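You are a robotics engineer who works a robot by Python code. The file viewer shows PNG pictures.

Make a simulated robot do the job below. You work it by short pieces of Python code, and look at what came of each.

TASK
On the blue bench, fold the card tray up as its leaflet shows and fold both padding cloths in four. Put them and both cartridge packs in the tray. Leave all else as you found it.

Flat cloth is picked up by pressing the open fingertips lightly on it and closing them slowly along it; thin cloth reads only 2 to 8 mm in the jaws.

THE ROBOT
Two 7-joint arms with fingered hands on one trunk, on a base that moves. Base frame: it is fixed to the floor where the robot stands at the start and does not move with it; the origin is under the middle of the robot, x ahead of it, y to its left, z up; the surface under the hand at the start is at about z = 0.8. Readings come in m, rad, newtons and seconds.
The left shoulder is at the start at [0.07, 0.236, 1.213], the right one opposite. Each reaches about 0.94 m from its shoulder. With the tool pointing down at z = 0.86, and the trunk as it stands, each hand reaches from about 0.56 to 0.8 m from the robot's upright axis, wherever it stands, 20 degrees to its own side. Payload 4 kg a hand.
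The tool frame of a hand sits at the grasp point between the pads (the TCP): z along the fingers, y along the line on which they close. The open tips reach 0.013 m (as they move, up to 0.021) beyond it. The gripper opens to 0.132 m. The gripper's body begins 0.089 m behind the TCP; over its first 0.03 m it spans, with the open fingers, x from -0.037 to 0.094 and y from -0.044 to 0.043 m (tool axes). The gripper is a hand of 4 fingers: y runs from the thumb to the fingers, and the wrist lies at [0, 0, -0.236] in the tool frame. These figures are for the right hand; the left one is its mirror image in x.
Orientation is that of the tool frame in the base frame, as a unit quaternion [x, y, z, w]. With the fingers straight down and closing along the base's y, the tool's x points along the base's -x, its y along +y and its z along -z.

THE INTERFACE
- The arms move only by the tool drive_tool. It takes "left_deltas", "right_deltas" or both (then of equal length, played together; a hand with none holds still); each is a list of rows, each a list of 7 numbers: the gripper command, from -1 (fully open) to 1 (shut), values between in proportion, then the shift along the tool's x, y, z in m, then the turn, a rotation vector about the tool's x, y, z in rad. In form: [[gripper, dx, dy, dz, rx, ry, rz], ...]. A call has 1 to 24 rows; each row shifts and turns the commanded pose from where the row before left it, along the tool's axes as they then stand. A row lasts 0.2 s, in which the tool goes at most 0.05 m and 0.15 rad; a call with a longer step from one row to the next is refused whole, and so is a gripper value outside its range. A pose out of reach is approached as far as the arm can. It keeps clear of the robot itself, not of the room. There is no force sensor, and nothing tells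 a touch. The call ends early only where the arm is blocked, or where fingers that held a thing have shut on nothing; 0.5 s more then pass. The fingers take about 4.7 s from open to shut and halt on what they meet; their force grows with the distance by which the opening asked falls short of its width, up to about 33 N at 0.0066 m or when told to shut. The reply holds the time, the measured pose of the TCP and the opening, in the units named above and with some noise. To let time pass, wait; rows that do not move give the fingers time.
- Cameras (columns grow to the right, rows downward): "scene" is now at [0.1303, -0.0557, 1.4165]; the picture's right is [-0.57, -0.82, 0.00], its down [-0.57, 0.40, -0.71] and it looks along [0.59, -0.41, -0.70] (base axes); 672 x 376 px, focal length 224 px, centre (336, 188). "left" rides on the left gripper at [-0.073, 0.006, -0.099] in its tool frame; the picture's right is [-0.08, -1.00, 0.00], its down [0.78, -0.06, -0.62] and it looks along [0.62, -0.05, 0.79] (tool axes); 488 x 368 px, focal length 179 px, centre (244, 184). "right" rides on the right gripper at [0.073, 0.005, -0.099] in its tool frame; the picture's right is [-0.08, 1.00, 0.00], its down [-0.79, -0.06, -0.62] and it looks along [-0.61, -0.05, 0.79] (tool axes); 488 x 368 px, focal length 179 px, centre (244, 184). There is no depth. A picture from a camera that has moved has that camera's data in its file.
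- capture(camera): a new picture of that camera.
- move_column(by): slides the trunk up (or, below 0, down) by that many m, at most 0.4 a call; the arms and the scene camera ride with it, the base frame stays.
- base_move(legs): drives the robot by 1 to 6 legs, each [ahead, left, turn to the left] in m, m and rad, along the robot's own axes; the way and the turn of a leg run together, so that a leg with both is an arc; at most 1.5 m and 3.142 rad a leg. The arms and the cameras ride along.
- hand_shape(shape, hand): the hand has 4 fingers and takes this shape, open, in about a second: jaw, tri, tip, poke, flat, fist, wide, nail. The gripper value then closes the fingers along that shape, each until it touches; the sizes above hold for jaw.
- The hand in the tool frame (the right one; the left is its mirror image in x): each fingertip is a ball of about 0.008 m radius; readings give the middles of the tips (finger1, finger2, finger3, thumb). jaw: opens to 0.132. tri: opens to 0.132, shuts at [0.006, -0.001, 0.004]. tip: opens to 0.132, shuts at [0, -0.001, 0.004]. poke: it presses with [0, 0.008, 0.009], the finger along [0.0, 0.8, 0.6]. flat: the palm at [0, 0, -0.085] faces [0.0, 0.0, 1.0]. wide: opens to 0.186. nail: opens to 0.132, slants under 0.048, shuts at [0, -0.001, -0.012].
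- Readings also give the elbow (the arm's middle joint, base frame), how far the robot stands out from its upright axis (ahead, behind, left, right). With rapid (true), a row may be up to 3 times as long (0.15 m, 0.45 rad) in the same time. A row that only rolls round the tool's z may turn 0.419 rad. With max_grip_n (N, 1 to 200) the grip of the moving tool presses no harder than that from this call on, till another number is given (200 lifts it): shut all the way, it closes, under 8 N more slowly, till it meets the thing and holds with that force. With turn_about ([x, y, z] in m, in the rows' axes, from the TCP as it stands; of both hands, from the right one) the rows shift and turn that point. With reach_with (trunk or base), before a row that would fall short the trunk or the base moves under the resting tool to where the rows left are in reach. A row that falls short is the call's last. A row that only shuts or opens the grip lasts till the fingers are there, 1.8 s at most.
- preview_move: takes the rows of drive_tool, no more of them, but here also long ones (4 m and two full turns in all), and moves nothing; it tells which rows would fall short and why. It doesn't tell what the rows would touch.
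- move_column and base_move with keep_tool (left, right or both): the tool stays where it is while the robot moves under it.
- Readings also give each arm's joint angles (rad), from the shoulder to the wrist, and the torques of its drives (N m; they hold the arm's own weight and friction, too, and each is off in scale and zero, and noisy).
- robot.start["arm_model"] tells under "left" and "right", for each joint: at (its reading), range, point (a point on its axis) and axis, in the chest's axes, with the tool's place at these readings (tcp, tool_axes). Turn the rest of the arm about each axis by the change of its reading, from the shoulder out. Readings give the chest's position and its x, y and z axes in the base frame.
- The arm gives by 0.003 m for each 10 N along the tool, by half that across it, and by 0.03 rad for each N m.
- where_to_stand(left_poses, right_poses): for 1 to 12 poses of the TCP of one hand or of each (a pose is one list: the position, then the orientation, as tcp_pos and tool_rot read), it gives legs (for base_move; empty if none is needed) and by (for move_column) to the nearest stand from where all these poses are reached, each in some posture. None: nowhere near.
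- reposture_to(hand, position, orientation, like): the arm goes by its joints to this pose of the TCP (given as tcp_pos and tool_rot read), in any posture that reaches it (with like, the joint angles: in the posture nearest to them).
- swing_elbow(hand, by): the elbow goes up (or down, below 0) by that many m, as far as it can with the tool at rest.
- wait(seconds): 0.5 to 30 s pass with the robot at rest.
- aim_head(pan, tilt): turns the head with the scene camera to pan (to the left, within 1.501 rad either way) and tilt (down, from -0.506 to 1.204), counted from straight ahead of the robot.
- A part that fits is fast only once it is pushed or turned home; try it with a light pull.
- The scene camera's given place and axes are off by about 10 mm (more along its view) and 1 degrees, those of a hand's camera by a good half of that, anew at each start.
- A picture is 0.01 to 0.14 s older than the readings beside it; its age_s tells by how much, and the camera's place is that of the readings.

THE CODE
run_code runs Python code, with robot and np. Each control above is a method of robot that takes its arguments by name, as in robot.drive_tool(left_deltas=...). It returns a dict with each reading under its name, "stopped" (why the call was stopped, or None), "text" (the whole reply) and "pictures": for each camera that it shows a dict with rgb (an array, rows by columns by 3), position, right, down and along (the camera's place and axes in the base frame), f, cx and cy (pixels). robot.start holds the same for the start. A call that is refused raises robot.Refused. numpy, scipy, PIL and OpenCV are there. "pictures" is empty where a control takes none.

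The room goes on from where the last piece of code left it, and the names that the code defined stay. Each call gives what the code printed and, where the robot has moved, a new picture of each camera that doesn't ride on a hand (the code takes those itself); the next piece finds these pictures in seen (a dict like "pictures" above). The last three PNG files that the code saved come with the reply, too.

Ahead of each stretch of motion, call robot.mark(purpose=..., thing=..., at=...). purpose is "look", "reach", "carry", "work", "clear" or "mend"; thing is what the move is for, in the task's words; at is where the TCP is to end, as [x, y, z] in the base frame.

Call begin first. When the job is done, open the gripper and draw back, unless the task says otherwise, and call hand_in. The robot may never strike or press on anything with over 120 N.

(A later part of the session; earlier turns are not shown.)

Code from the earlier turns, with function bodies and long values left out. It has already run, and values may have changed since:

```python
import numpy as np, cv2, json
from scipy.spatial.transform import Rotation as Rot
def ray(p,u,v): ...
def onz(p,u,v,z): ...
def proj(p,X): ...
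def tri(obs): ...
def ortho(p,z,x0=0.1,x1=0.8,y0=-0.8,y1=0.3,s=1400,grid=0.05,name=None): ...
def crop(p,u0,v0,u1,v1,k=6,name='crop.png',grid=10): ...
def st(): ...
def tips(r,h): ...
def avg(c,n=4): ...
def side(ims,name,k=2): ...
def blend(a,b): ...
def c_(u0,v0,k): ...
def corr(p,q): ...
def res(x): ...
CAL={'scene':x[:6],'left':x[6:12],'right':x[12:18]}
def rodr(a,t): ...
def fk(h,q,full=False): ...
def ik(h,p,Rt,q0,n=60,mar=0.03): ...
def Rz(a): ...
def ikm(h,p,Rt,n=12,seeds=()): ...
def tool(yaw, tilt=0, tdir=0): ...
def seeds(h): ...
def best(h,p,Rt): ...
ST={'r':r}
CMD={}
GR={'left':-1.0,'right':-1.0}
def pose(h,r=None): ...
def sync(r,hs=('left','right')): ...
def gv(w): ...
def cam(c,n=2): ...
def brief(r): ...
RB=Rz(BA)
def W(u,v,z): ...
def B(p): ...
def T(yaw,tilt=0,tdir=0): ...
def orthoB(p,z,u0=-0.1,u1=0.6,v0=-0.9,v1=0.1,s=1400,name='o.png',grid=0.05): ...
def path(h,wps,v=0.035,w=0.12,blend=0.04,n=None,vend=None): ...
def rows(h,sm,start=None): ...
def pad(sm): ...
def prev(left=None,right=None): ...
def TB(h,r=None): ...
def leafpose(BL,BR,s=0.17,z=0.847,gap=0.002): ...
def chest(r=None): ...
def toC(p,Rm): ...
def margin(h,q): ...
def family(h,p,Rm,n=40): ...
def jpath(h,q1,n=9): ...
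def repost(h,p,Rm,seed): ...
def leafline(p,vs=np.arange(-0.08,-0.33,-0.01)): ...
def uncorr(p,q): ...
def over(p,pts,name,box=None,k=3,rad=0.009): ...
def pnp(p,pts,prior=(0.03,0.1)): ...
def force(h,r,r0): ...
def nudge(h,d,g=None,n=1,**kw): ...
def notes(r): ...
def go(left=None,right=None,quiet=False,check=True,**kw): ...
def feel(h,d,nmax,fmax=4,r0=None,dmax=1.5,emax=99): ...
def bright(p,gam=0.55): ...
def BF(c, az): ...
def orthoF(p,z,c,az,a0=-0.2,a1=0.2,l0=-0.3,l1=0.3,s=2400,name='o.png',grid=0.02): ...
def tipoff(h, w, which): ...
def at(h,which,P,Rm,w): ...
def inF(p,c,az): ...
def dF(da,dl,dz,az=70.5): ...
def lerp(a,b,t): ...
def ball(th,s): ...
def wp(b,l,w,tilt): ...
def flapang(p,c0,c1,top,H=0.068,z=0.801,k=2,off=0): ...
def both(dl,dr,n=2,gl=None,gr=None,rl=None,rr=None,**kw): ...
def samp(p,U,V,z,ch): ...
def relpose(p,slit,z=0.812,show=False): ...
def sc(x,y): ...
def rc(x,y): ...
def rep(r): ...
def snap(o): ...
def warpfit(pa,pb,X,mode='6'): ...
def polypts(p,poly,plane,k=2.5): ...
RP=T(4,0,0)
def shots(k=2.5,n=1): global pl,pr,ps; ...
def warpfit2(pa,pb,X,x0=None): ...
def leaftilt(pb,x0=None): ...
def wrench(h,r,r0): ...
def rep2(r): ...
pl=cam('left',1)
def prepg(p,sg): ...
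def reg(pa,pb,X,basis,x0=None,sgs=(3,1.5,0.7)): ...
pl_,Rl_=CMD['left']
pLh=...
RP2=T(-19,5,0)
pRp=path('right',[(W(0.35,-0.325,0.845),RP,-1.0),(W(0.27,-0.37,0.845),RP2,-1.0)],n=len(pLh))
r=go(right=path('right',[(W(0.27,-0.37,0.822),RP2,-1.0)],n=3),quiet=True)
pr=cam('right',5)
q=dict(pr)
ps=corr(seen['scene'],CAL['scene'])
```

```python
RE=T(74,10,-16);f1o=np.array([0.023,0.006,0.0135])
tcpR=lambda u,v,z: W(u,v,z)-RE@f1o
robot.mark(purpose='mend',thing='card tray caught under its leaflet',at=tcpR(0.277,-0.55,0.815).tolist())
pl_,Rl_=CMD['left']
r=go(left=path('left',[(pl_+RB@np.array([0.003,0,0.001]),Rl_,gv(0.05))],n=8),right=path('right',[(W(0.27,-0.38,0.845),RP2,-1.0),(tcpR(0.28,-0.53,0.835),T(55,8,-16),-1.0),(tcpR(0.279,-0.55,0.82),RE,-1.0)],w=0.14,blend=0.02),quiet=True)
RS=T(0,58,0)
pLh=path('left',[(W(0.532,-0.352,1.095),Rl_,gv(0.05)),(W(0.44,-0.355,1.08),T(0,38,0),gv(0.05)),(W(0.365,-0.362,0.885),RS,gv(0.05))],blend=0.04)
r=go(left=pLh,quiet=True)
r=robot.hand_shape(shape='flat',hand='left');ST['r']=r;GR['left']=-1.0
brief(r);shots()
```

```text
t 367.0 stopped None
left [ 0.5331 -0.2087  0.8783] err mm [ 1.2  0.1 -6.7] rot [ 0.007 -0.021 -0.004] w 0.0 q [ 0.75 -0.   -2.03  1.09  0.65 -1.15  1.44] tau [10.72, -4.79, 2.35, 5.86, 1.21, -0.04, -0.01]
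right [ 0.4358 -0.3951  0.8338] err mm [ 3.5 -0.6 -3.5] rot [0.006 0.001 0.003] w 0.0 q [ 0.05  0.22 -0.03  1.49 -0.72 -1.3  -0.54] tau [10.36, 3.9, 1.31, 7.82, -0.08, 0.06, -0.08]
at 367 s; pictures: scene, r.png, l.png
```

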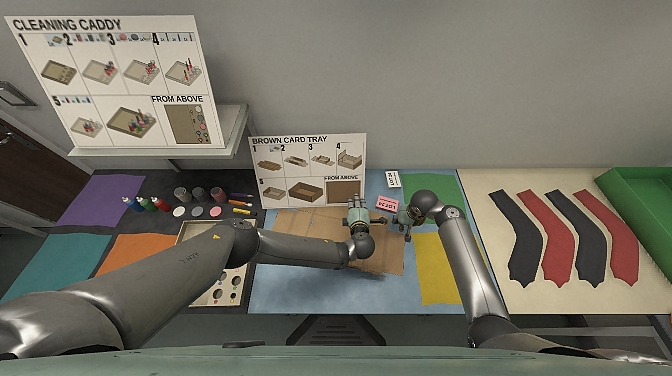

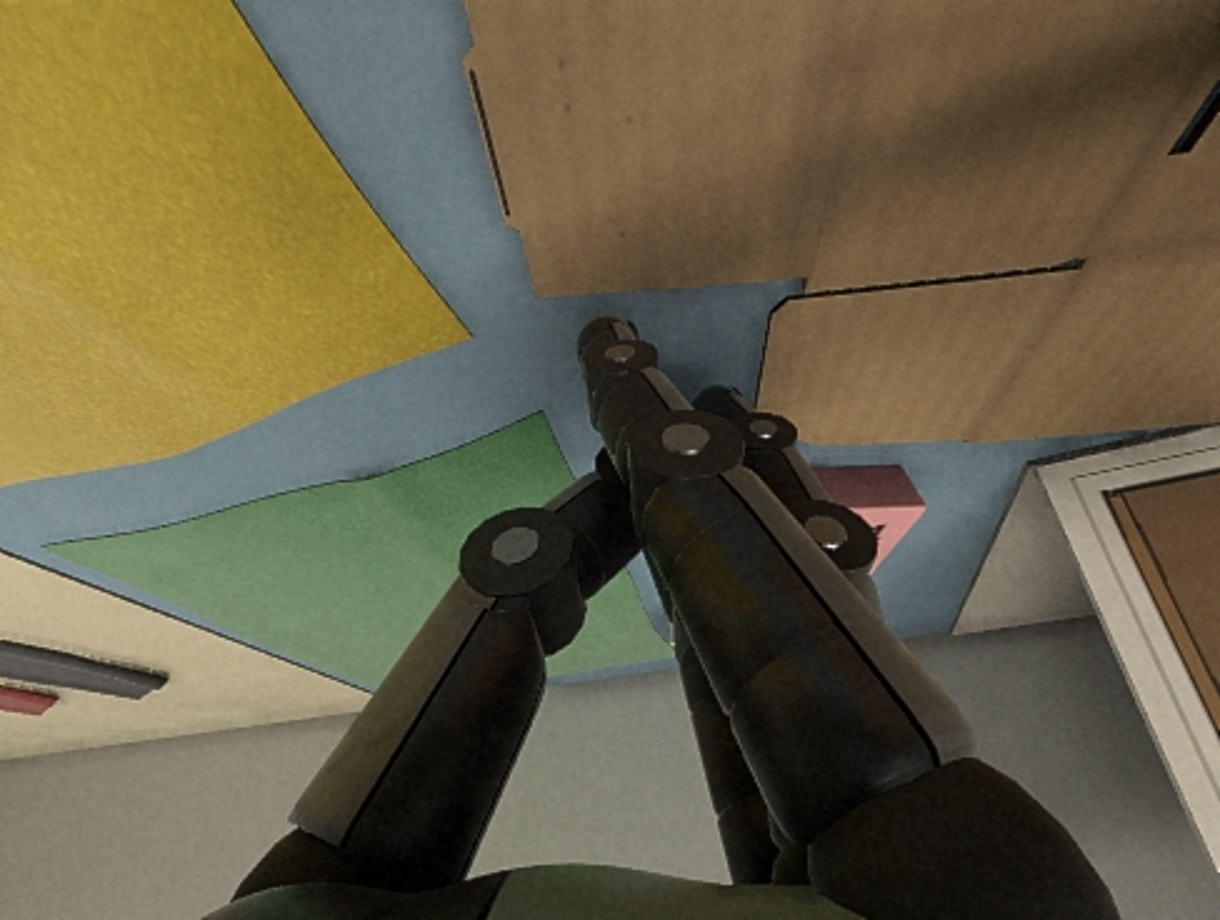

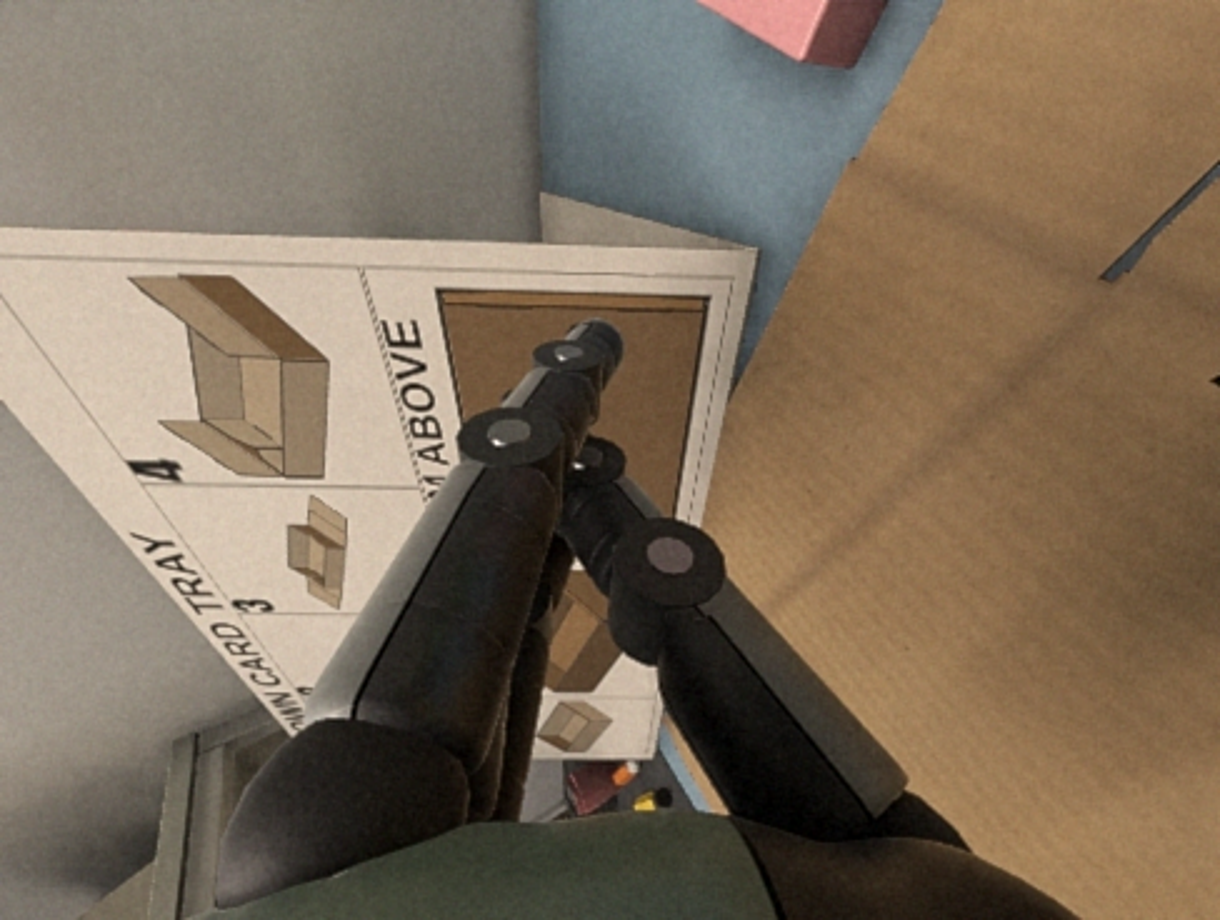

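```python
ps=corr(seen['scene'],CAL['scene'])
for z in (0.803,0.81): print(z,[np.round(B(onz(pr,x/2.5,y/2.5,z)),4) for x,y in ((537,297),(805,278),(775,312),(1083,264))])
print(np.round(TB('right'),4))
print('leaflet',[np.round(B(onz(pl,x/2.5,y/2.5,0.807)),4) for x,y in ((758,250),(703,520),(541,192),(731,392))])
print(np.round(TB('left'),4))
print('flap width at .803: inner+outer',np.linalg.norm(onz(pr,537/2.5,297/2.5,0.803)-onz(pr,1083/2.5,264/2.5,0.803)))
```

```text
0.803 [array([ 0.2678, -0.5673,  0.803 ]), array([ 0.289 , -0.4994,  0.803 ]), array([ 0.2962, -0.5078,  0.803 ]), array([ 0.3116, -0.432 ,  0.803 ])]
0.81 [array([ 0.2647, -0.5649,  0.81  ]), array([ 0.2845, -0.5012,  0.81  ]), array([ 0.2913, -0.509 ,  0.81  ]), array([ 0.3057, -0.4379,  0.81  ])]
[[ 0.2808 -0.5533  0.8175]
 [ 0.3118 -0.5308  0.8203]
 [ 0.3276 -0.5594  0.8242]
 [ 0.3067 -0.5359  0.8393]]
leaflet [array([ 0.4038, -0.4012,  0.807 ]), array([ 0.3985, -0.2729,  0.807 ]), array([ 0.5947, -0.3923,  0.807 ]), array([ 0.4005, -0.347 ,  0.807 ])]
[[ 0.3846 -0.385   0.8813]
 [ 0.3968 -0.3617  0.8977]
 [ 0.3865 -0.3391  0.8827]
 [ 0.3783 -0.3613  0.8965]]
flap width at .803: inner+outer 0.14221236604362655
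at 367 s; pictures: none, as the robot has not moved
```

```python
r00=ST['r']
pr_,Rr_=CMD['right']
r=go(left=path('left',[(W(0.385,-0.36,0.848),RS,-1.0)],n=6),right=path('right',[(pr_+RB@np.array([0,0,-0.008]),Rr_,-1.0)],n=6),quiet=True);rl0=r;rep(r)
for i in range(4):
    r=both((0.003,0,-0.0015),(0,0,-0.002),n=1);o=rep(r)
print(np.round(TB('right'),4))
LOG=[];LOG.append((o,cam('right',1),cam('left',1),ST['r']))
for i in range(8):
    r=both((0.003,0,-0.0017),(-0.0016,0.0005,-0.0003),n=1);o=rep(r)
    if np.linalg.norm(o['left'])>38 or np.linalg.norm(o['right'])>38:break
print(np.round(TB('right'),4))
shots();LOG.append((o,pr,pl,ST['r']))
```

```text
l at [ 0.3863 -0.3602  0.8414] err [ 1.3 -0.2 -6.6] F [0. 0. 0.] tip 0.0 | r at [ 0.3006 -0.562   0.8256] err [ 3.7 -0.6 -3.7] F [ 0.3  0.2 -2.6] tip 0.9 |  None
l at [ 0.3891 -0.3599  0.8405] err [ 1.1  0.1 -6. ] F [-0.   0.8  0.4] tip 2.5 | r at [ 0.3005 -0.5614  0.8251] err [ 3.6 -0.  -2.2] F [-0.9  0.6  3.4] tip 1.2 |  None
l at [ 0.3917 -0.36    0.8396] err [ 0.7 -0.  -5.4] F [-1.4  0.6  1.1] tip 3.4 | r at [ 0.3004 -0.5618  0.8261] err [ 3.6 -0.4  0.8] F [-1.4 -0.1  7.6] tip 2.6 |  None
l at [ 0.3931 -0.3602  0.8389] err [-0.9 -0.2 -4.6] F [-4.7  1.   4.6] tip 3.5 | r at [ 0.3009 -0.5626  0.8237] err [ 4.  -1.3  0.4] F [-0.9 -2.2  8.1] tip 6.7 |  None
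l at [ 0.395  -0.3607  0.8389] err [-2.  -0.7 -3.1] F [-5.6  1.   5. ] tip 3.4 | r at [ 0.3011 -0.561   0.8255] err [4.3 0.4 4.2] F [-4.  -0.7 18. ] tip 2.4 |  None
[[ 0.2823 -0.5506  0.8093]
 [ 0.3114 -0.5309  0.8124]
 [ 0.3283 -0.5588  0.8158]
 [ 0.3071 -0.5368  0.8309]]
l at [ 0.3952 -0.3609  0.8385] err [-4.8 -0.9 -1.8] F [-14.4   2.9  13.2] tip 3.6 | r at [ 0.3006 -0.5625  0.8258] err [ 5.3 -1.6  4.8] F [-0.3 -3.  19.6] tip 5.1 |  None
l at [ 0.3952 -0.3611  0.8383] err [-7.8 -1.1 -0.3] F [-17.    3.8  15.2] tip 3.6 | r at [ 0.3003 -0.5634  0.8266] err [ 6.6 -3.1  5.9] F [ 4.3 -5.4 16.1] tip 4.8 |  None
l at [ 0.3956 -0.3615  0.8381] err [-10.4  -1.5   1.2] F [-21.9   6.2  19.9] tip 4.5 | r at [ 0.3001 -0.5634  0.8269] err [ 8.  -3.5  6.5] F [ 9.6 -6.5 15.3] tip 4.8 |  None
l at [ 0.3959 -0.3614  0.8374] err [-13.1  -1.4   2.2] F [-27.8   6.8  24.5] tip 4.5 | r at [ 0.2996 -0.5648  0.8275] err [ 9.2 -5.4  7.4] F [12.7 -9.8 13.8] tip 6.6 |  None
l at [ 0.3965 -0.3616  0.8382] err [-15.5  -1.6   4.7] F [-33.1   8.2  32.4] tip 3.2 | r at [ 0.2991 -0.5648  0.8276] err [10.3 -6.   7.8] F [ 17.6 -11.4  10.7] tip 6.6 |  None
[[ 0.2829 -0.5505  0.8098]
 [ 0.3111 -0.5337  0.8144]
 [ 0.3266 -0.5631  0.8187]
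 [ 0.3044 -0.541   0.8339]]
at 375 s; pictures: scene, r.png, l.png
```

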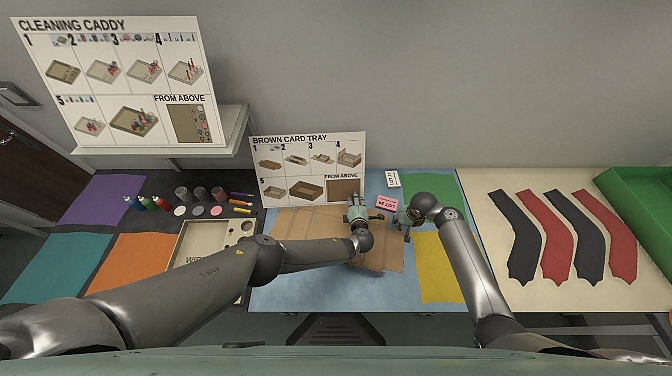

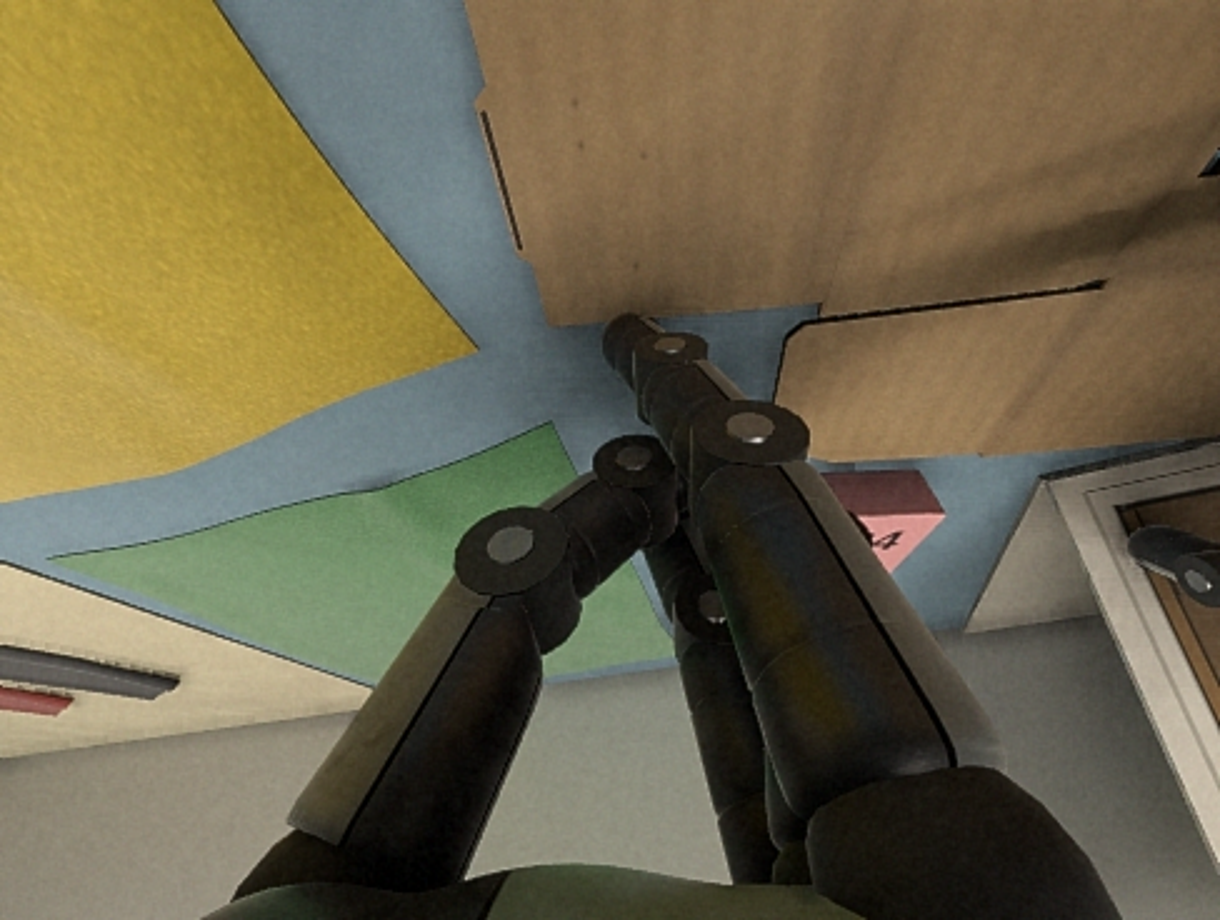

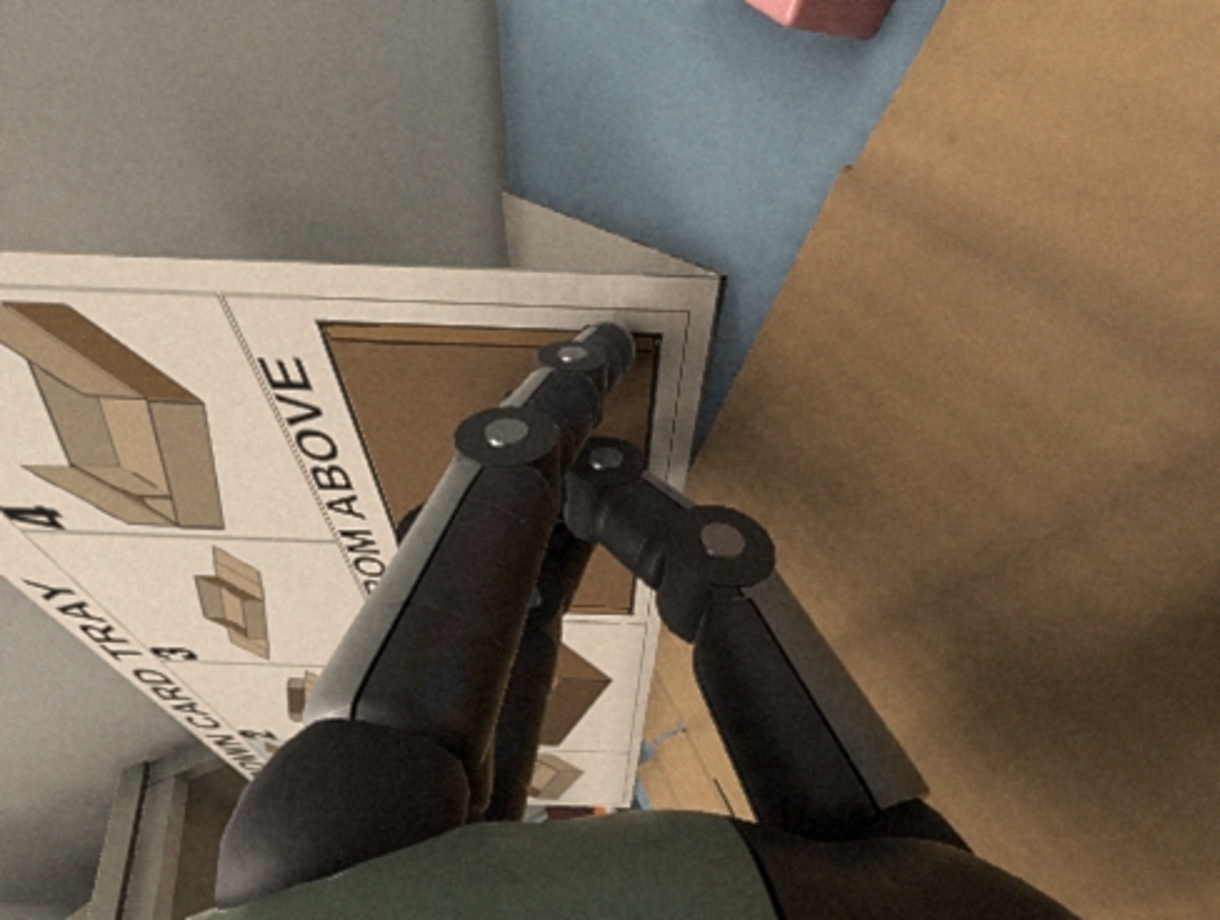

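```python
r=both((0,0,0.003),(0,0,-0.002),n=1);o=rep(r)
for i in range(14):
    Fr=o['right'];Fh=np.hypot(Fr[0],Fr[1])
    dz=float(np.clip((Fr[2]-max(12,0.6*Fh))/3,-2,1))*1e-3
    r=both((0,0,0),(-0.0022,0.0005,dz),n=1);o=rep(r)
    if np.linalg.norm(o['left'])>47 or np.linalg.norm(o['right'])>42:break
print(np.round(TB('right'),4))
shots();LOG.append((o,pr,pl,ST['r']))
```

```text
l at [ 0.3961 -0.3616  0.8367] err [-15.9  -1.6   0.2] F [-32.4   7.   22.6] tip 4.9 | r at [ 0.2992 -0.5626  0.8257] err [10.3 -3.7  7.9] F [16.  -9.  11.4] tip 5.7 |  None
l at [ 0.3966 -0.3617  0.8374] err [-15.4  -1.7   0.9] F [-29.8   7.   21.1] tip 4.7 | r at [ 0.2981 -0.5642  0.826 ] err [11.4 -5.8  8.4] F [ 17.3 -11.   14.3] tip 8.7 |  None
l at [ 0.3971 -0.3619  0.8377] err [-14.9  -1.9   1.2] F [-30.9   7.3  23.5] tip 4.7 | r at [ 0.2974 -0.5628  0.8277] err [12.9 -4.9  9.4] F [ 17.8 -10.9  17.7] tip 6.6 |  None
l at [ 0.3969 -0.3618  0.8374] err [-15.1  -1.8   0.9] F [-30.8   7.   22.3] tip 4.7 | r at [ 0.2956 -0.5627  0.8277] err [13.4 -5.3  8.4] F [ 21.1 -10.3  12.7] tip 6.2 |  None
l at [ 0.3967 -0.3618  0.8373] err [-15.3  -1.8   0.8] F [-31.5   7.3  22.9] tip 4.2 | r at [ 0.294  -0.5622  0.8272] err [14.  -5.4  8.4] F [ 22.5 -11.3  12.6] tip 8.4 |  None
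l at [ 0.3974 -0.3622  0.8378] err [-14.6  -2.2   1.3] F [-31.2   7.4  24.1] tip 4.3 | r at [ 0.2923 -0.5635  0.8276] err [14.5 -7.2  9.6] F [ 23.2 -12.8  13.5] tip 9.8 |  None
l at [ 0.398  -0.3622  0.8382] err [-14.   -2.2   1.7] F [-30.9   6.9  25.1] tip 5.1 | r at [ 0.2909 -0.5612  0.8279] err [15.3 -5.4 10.7] F [ 23.5 -10.9  16. ] tip 6.3 |  None
l at [ 0.3962 -0.3621  0.8364] err [-15.8  -2.1  -0.1] F [-33.4   7.3  22. ] tip 4.6 | r at [ 0.2893 -0.5611  0.8281] err [15.8 -5.7 10.7] F [ 26.  -11.1  16.6] tip 7.6 |  None
l at [ 0.397  -0.3621  0.8378] err [-15.   -2.1   1.3] F [-32.    6.9  24.2] tip 4.4 | r at [ 0.2875 -0.5601  0.8274] err [16.2 -5.2 10.2] F [ 27.3 -11.1  14.3] tip 6.6 |  None
l at [ 0.3972 -0.362   0.8378] err [-14.8  -2.    1.3] F [-31.6   7.4  25.4] tip 4.4 | r at [ 0.2857 -0.56    0.8259] err [16.6 -5.6  9.8] F [ 28.5 -11.5  13. ] tip 11.1 |  None
l at [ 0.3966 -0.362   0.8371] err [-15.4  -2.    0.6] F [-31.8   6.8  21.8] tip 4.2 | r at [ 0.2842 -0.5586  0.8272] err [17.3 -4.7 12.9] F [28.4 -9.5 18.2] tip 8.4 |  None
l at [ 0.3975 -0.362   0.8386] err [-14.5  -2.    2.1] F [-30.8   6.5  25.6] tip 5.5 | r at [ 0.2818 -0.5571  0.8279] err [17.2 -3.8 13.5] F [27.  -8.6 21.5] tip 7.1 |  None
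l at [ 0.3956 -0.3618  0.837 ] err [-16.4  -1.8   0.5] F [-32.4   6.6  22.4] tip 6.0 | r at [ 0.2794 -0.5567  0.8272] err [17.  -3.9 11.8] F [28.8 -8.8 16.5] tip 7.1 |  None
l at [ 0.3971 -0.3619  0.8384] err [-14.9  -1.9   1.9] F [-32.4   7.3  25.9] tip 5.9 | r at [ 0.2778 -0.5562  0.8272] err [17.6 -3.8 12.3] F [30.6 -9.3 15.9] tip 7.1 |  None
l at [ 0.3959 -0.362   0.8374] err [-16.1  -2.    0.9] F [-33.2   7.3  24.3] tip 5.8 | r at [ 0.2758 -0.5571  0.8262] err [17.7 -5.3 12.4] F [ 29.9 -10.2  18. ] tip 10.5 |  None
[[ 0.261  -0.5387  0.8098]
 [ 0.2884 -0.5259  0.8141]
 [ 0.3034 -0.5557  0.8177]
 [ 0.2821 -0.5329  0.8313]]
at 388 s; pictures: scene, r.png, l.png
```

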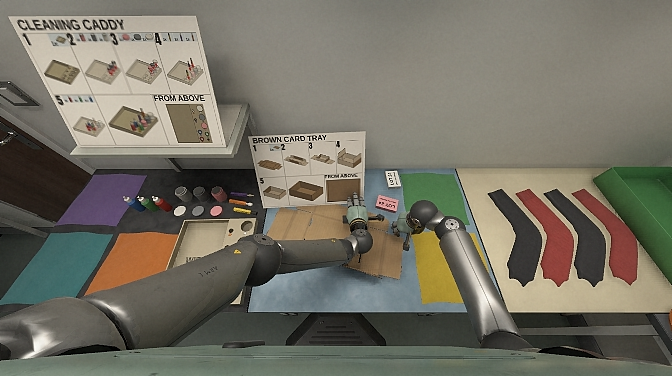

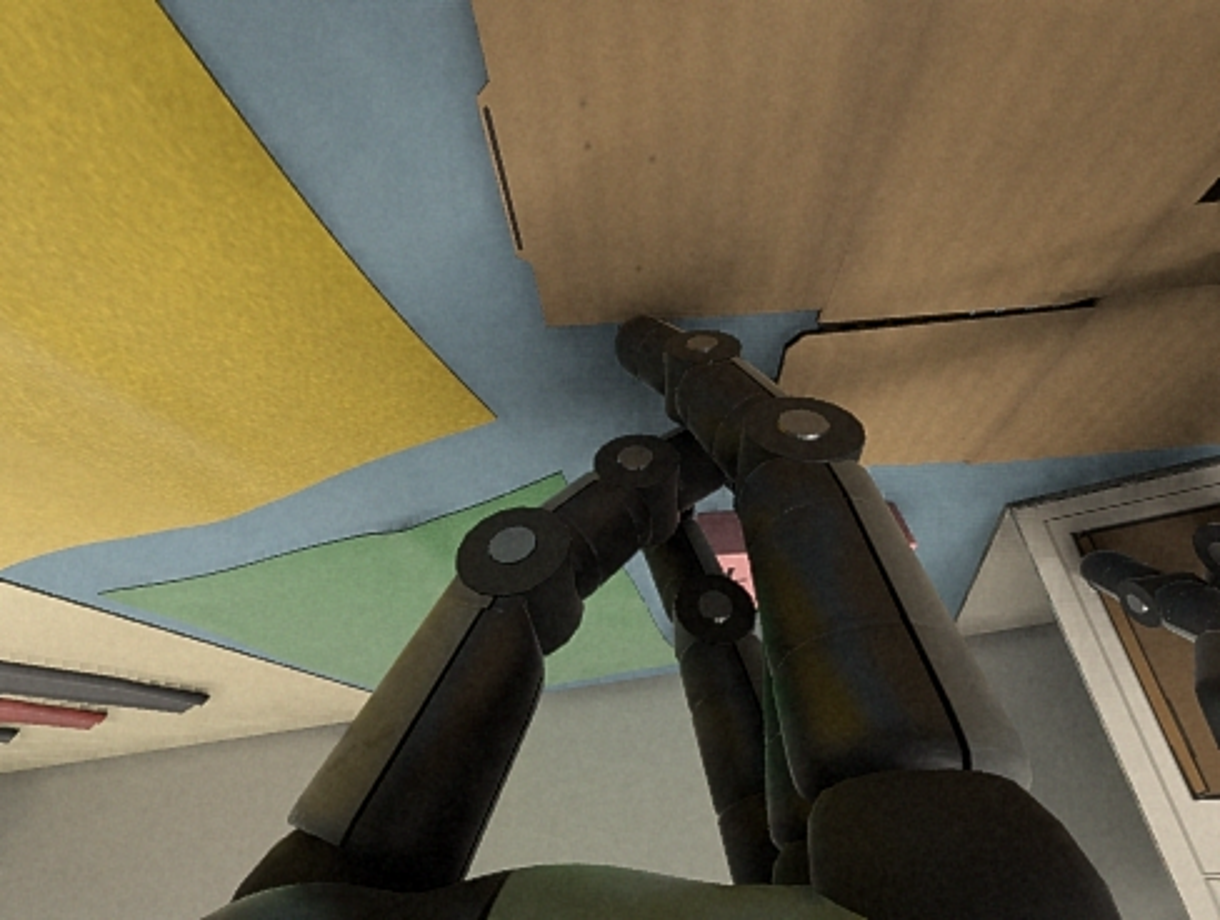

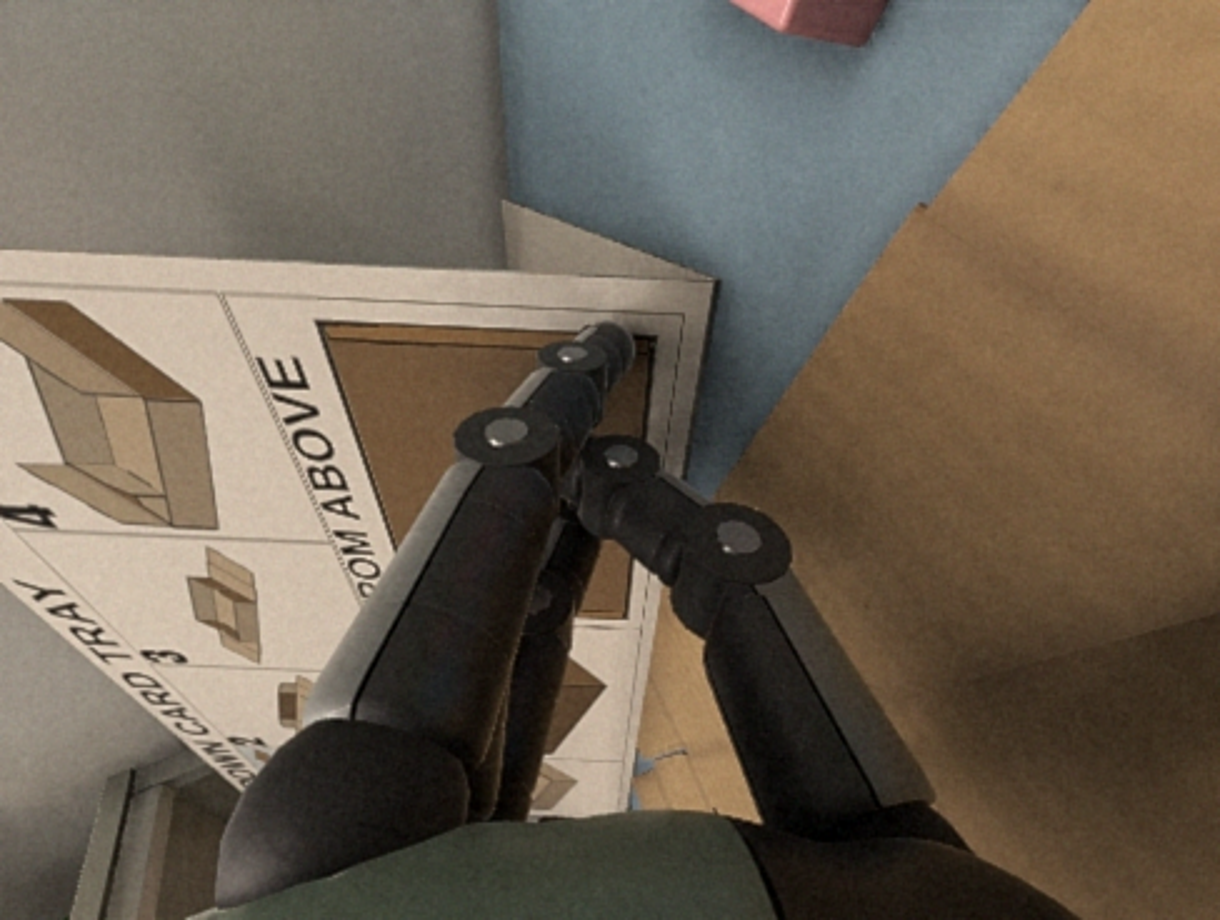

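```python
def rig2(P0,P1):
    P0=np.array(P0)[:,:2];P1=np.array(P1)[:,:2];a=P0-P0.mean(0);b=P1-P1.mean(0)
    th=np.arctan2((a[:,0]*b[:,1]-a[:,1]*b[:,0]).sum(),(a*b).sum());R2=np.array([[np.cos(th),-np.sin(th)],[np.sin(th),np.cos(th)]])
    t=P1.mean(0)-R2@P0.mean(0);return np.degrees(th),np.linalg.solve(np.eye(2)-R2,t)
g=lambda p,x,y,z=0.803:B(onz(p,x/2.5,y/2.5,z))
a,b=LOG[1],LOG[2]
P0=[g(a[1],550,326),g(a[1],820,303),g(a[1],1105,285),g(a[1],981,455),g(a[1],575,103),g(a[1],483,92)]
P1=[g(b[1],548,325),g(b[1],820,310),g(b[1],1096,300),g(b[1],968,461),g(b[1],583,104),g(b[1],486,86)]
print(np.round(P0,4),np.round(P1,4),rig2(P0,P1))
print('static check',g(a[1],478,351),g(b[1],496,417),g(a[1],552,422),g(b[1],562,472))
print('leaf corner',g(a[1],1042,478,0.806),g(b[1],1009,505,0.806))
P0=[g(a[2],852,167,.807),g(a[2],945,0,.807)];P1=[g(b[2],925,206,.807),g(b[2],1088,0,.807)]
print(np.round(P0,4),np.round(P1,4),[np.degrees(np.arctan2(*(p[0]-p[1])[[1,0]])) for p in (P0,P1)])
print('leaf',g(a[2],724,277,.807),g(a[2],634,806,.807),g(b[2],718,280,.807),g(b[2],630,808,.807))
crop(seen['scene'],240,180,420,300,7,'c.png');
```

```text
[[ 0.273  -0.5687  0.803 ]
 [ 0.2938 -0.501   0.803 ]
 [ 0.3164 -0.4333  0.803 ]
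 [ 0.3828 -0.4478  0.803 ]
 [ 0.2323 -0.542   0.803 ]
 [ 0.2245 -0.5569  0.803 ]] [[ 0.2483 -0.5601  0.803 ]
 [ 0.2729 -0.4932  0.803 ]
 [ 0.2995 -0.4257  0.803 ]
 [ 0.3649 -0.4439  0.803 ]
 [ 0.2097 -0.5317  0.803 ]
 [ 0.2007 -0.5465  0.803 ]] (np.float64(-2.6849702003982707), array([ 0.4492, -0.0531]))
static check [ 0.2724 -0.591   0.803 ] [ 0.2716 -0.5916  0.803 ] [ 0.3057 -0.5852  0.803 ] [ 0.3061 -0.5858  0.803 ]
leaf corner [ 0.4036 -0.4249  0.806 ] [ 0.4028 -0.4237  0.806 ]
[[ 0.3817 -0.4312  0.807 ]
 [ 0.3756 -0.4523  0.807 ]] [[ 0.3642 -0.4283  0.807 ]
 [ 0.3558 -0.4515  0.807 ]] [np.float64(73.91581713913523), np.float64(70.16458130566612)]
leaf [ 0.4092 -0.4031  0.807 ] [0.3852 0.02   0.807 ] [ 0.4098 -0.4028  0.807 ] [ 0.3862 -0.0016  0.807 ]
at 388 s; pictures: c.png
```

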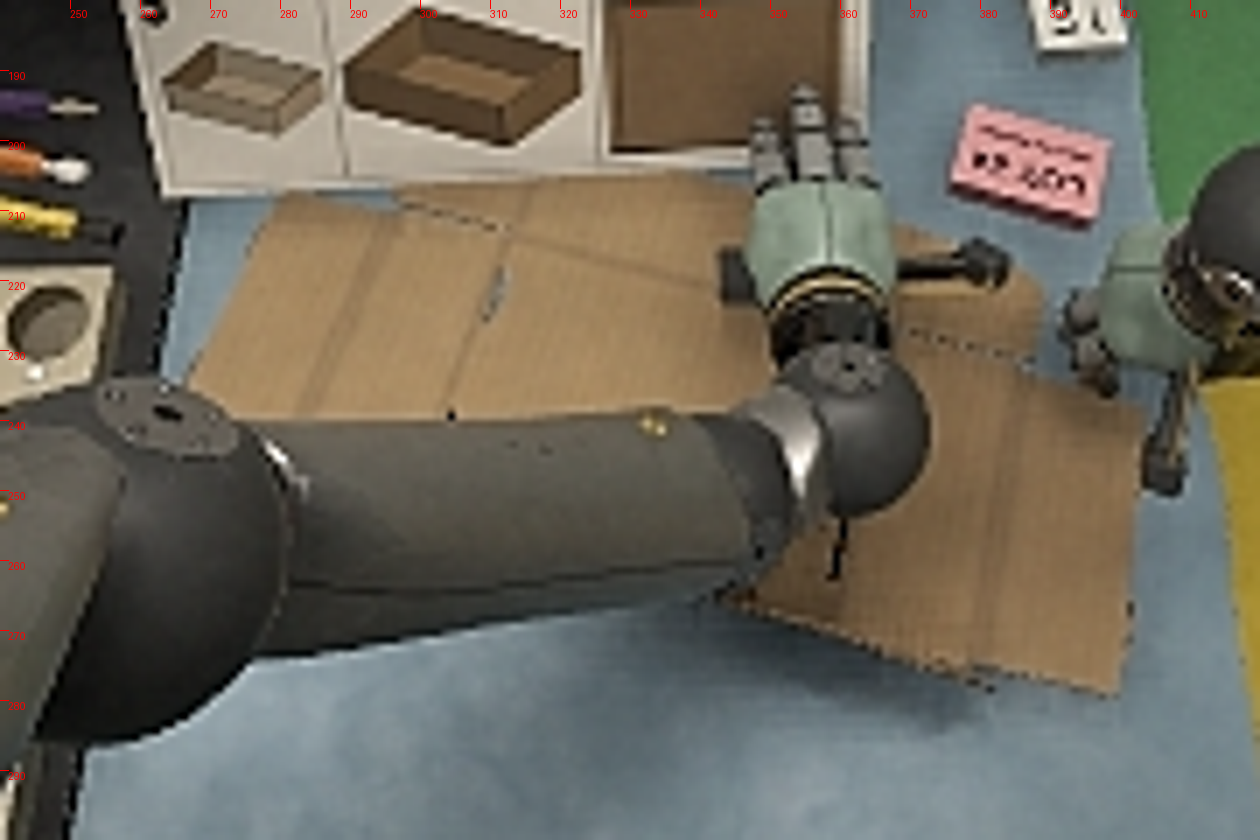

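```python
def twist(nsteps,piv,step=0.002,rows_=2,fmax=44):
    global r,o
    for i in range(nsteps):
        Fr=o['right'];Fh=np.hypot(Fr[0],Fr[1])
        dz=float(np.clip((Fr[2]-max(10,0.55*Fh))/4,-1.5,1))*1e-3
        rad=TB('right')[0][:2]-np.array(piv);L=np.linalg.norm(rad);t=np.array([rad[1],-rad[0]])/L
        d=step*rows_*(1 if Fh<36 else 0.4)
        r=both(None,(t[0]*d,t[1]*d,dz),n=rows_,rr=(0,0,-np.degrees(d/L)));o=rep(r)
        if np.linalg.norm(o['left'])>50 or np.linalg.norm(o['right'])>fmax or Fh<6:break
twist(10,(0.40,-0.09))
shots();LOG.append((o,pr,pl,ST['r']))
```

```text
l at [ 0.3973 -0.3627  0.8387] err [-14.7  -2.7   2.2] F [-32.3   6.   26.8] tip 10.5 | r at [ 0.2708 -0.5542  0.8267] err [16.6 -3.5 12.8] F [26.8 -7.8 20.1] tip 7.8 |  None
l at [ 0.3979 -0.3627  0.8395] err [-14.1  -2.7   3. ] F [-31.7   6.1  28.2] tip 6.0 | r at [ 0.2676 -0.5536  0.8266] err [17.1 -4.2 11.7] F [29.5 -9.  19.7] tip 7.8 |  None
l at [ 0.3974 -0.3623  0.8417] err [-14.6  -2.3   5.2] F [-32.9   7.3  33.4] tip 5.7 | r at [ 0.2627 -0.5524  0.8273] err [16.1 -4.2 11.7] F [28.7 -8.4 16.4] tip 7.3 |  None
l at [ 0.3982 -0.3624  0.8425] err [-13.8  -2.4   6. ] F [-32.4   7.7  35.3] tip 5.5 | r at [ 0.26   -0.5517  0.8276] err [17.1 -4.8 12. ] F [27.5 -8.9 21.6] tip 5.7 |  None
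l at [ 0.398  -0.3621  0.8433] err [-14.   -2.1   6.8] F [-33.2   8.4  37.4] tip 5.5 | r at [ 0.2559 -0.5515  0.8272] err [16.8 -5.9 10.6] F [ 32.5 -11.   14.1] tip 10.5 |  None
at 395 s; pictures: scene, r.png, l.png
```

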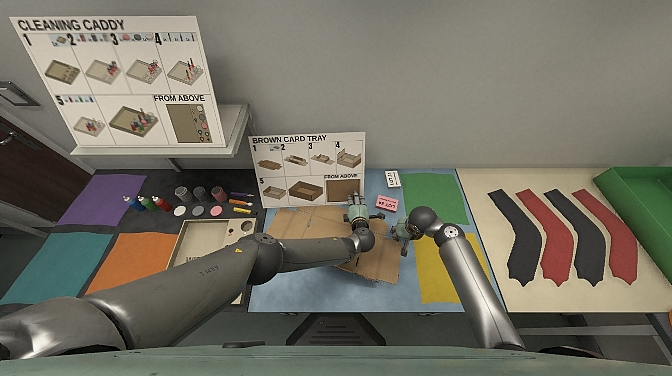

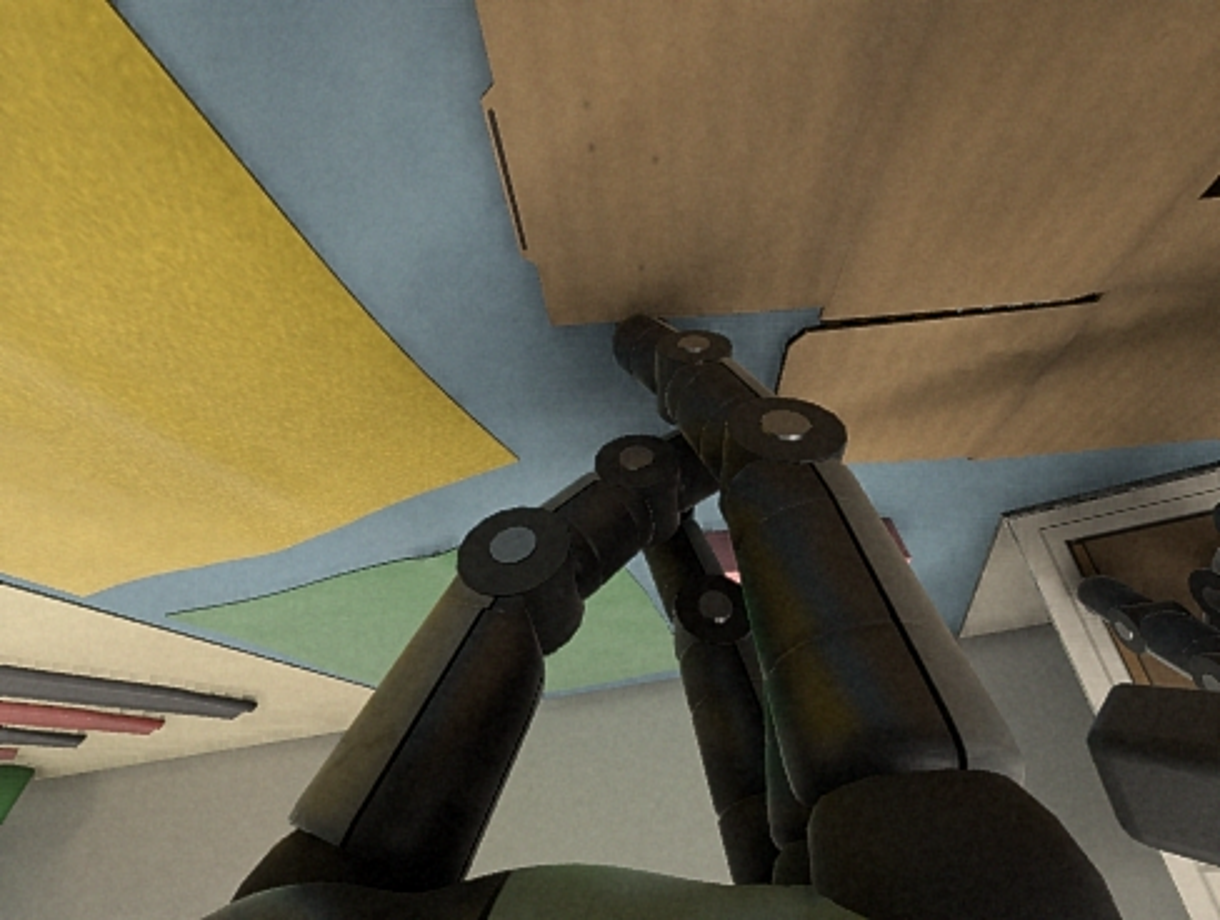

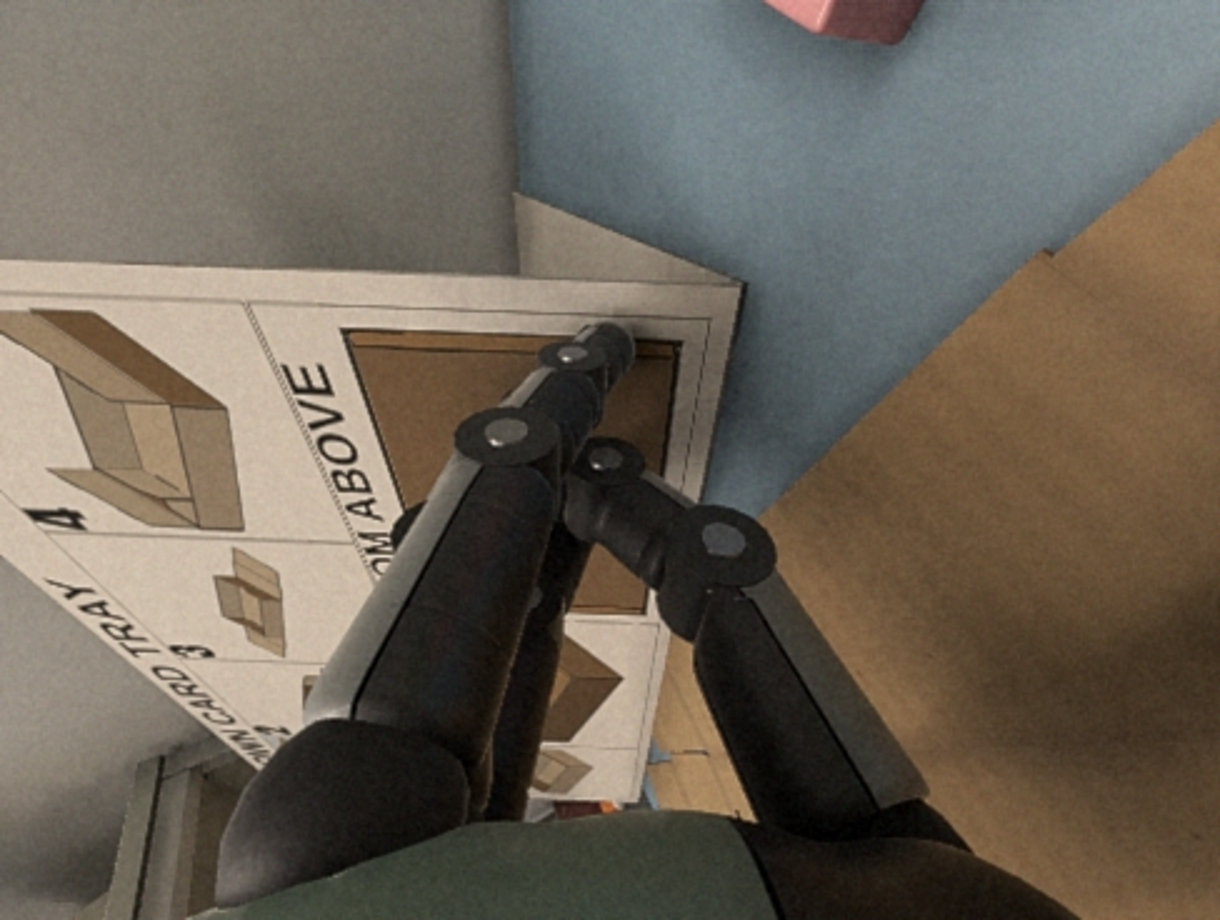

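```python
ps=cam('scene',2);orthoB(ps,0.805,0.2,0.47,-0.45,0.06,2400,'o1.png');S41=ps
a,b=LOG[2],LOG[3]
P0=[g(a[1],548,325),g(a[1],820,310),g(a[1],1096,300),g(a[1],968,461),g(a[1],583,104),g(a[1],486,86)]
P1=[g(b[1],553,325),g(b[1],822,308),g(b[1],1100,297),g(b[1],969,458),g(b[1],586,104),g(b[1],490,86)]
print(rig2(P0,P1),np.round(P1,4))
print('leaf corner',g(b[1],1003,516,0.806))
crop(pl,230,240,330,330,10,'c.png');
```

```text
(np.float64(-2.3043337990985218), array([ 0.4247, -0.0828])) [[ 0.2295 -0.5526  0.803 ]
 [ 0.2565 -0.4869  0.803 ]
 [ 0.2862 -0.4195  0.803 ]
 [ 0.3506 -0.4413  0.803 ]
 [ 0.1915 -0.523   0.803 ]
 [ 0.1818 -0.5373  0.803 ]]
leaf corner [ 0.4022 -0.4229  0.806 ]
at 398 s; pictures: o1.png, c.png
```

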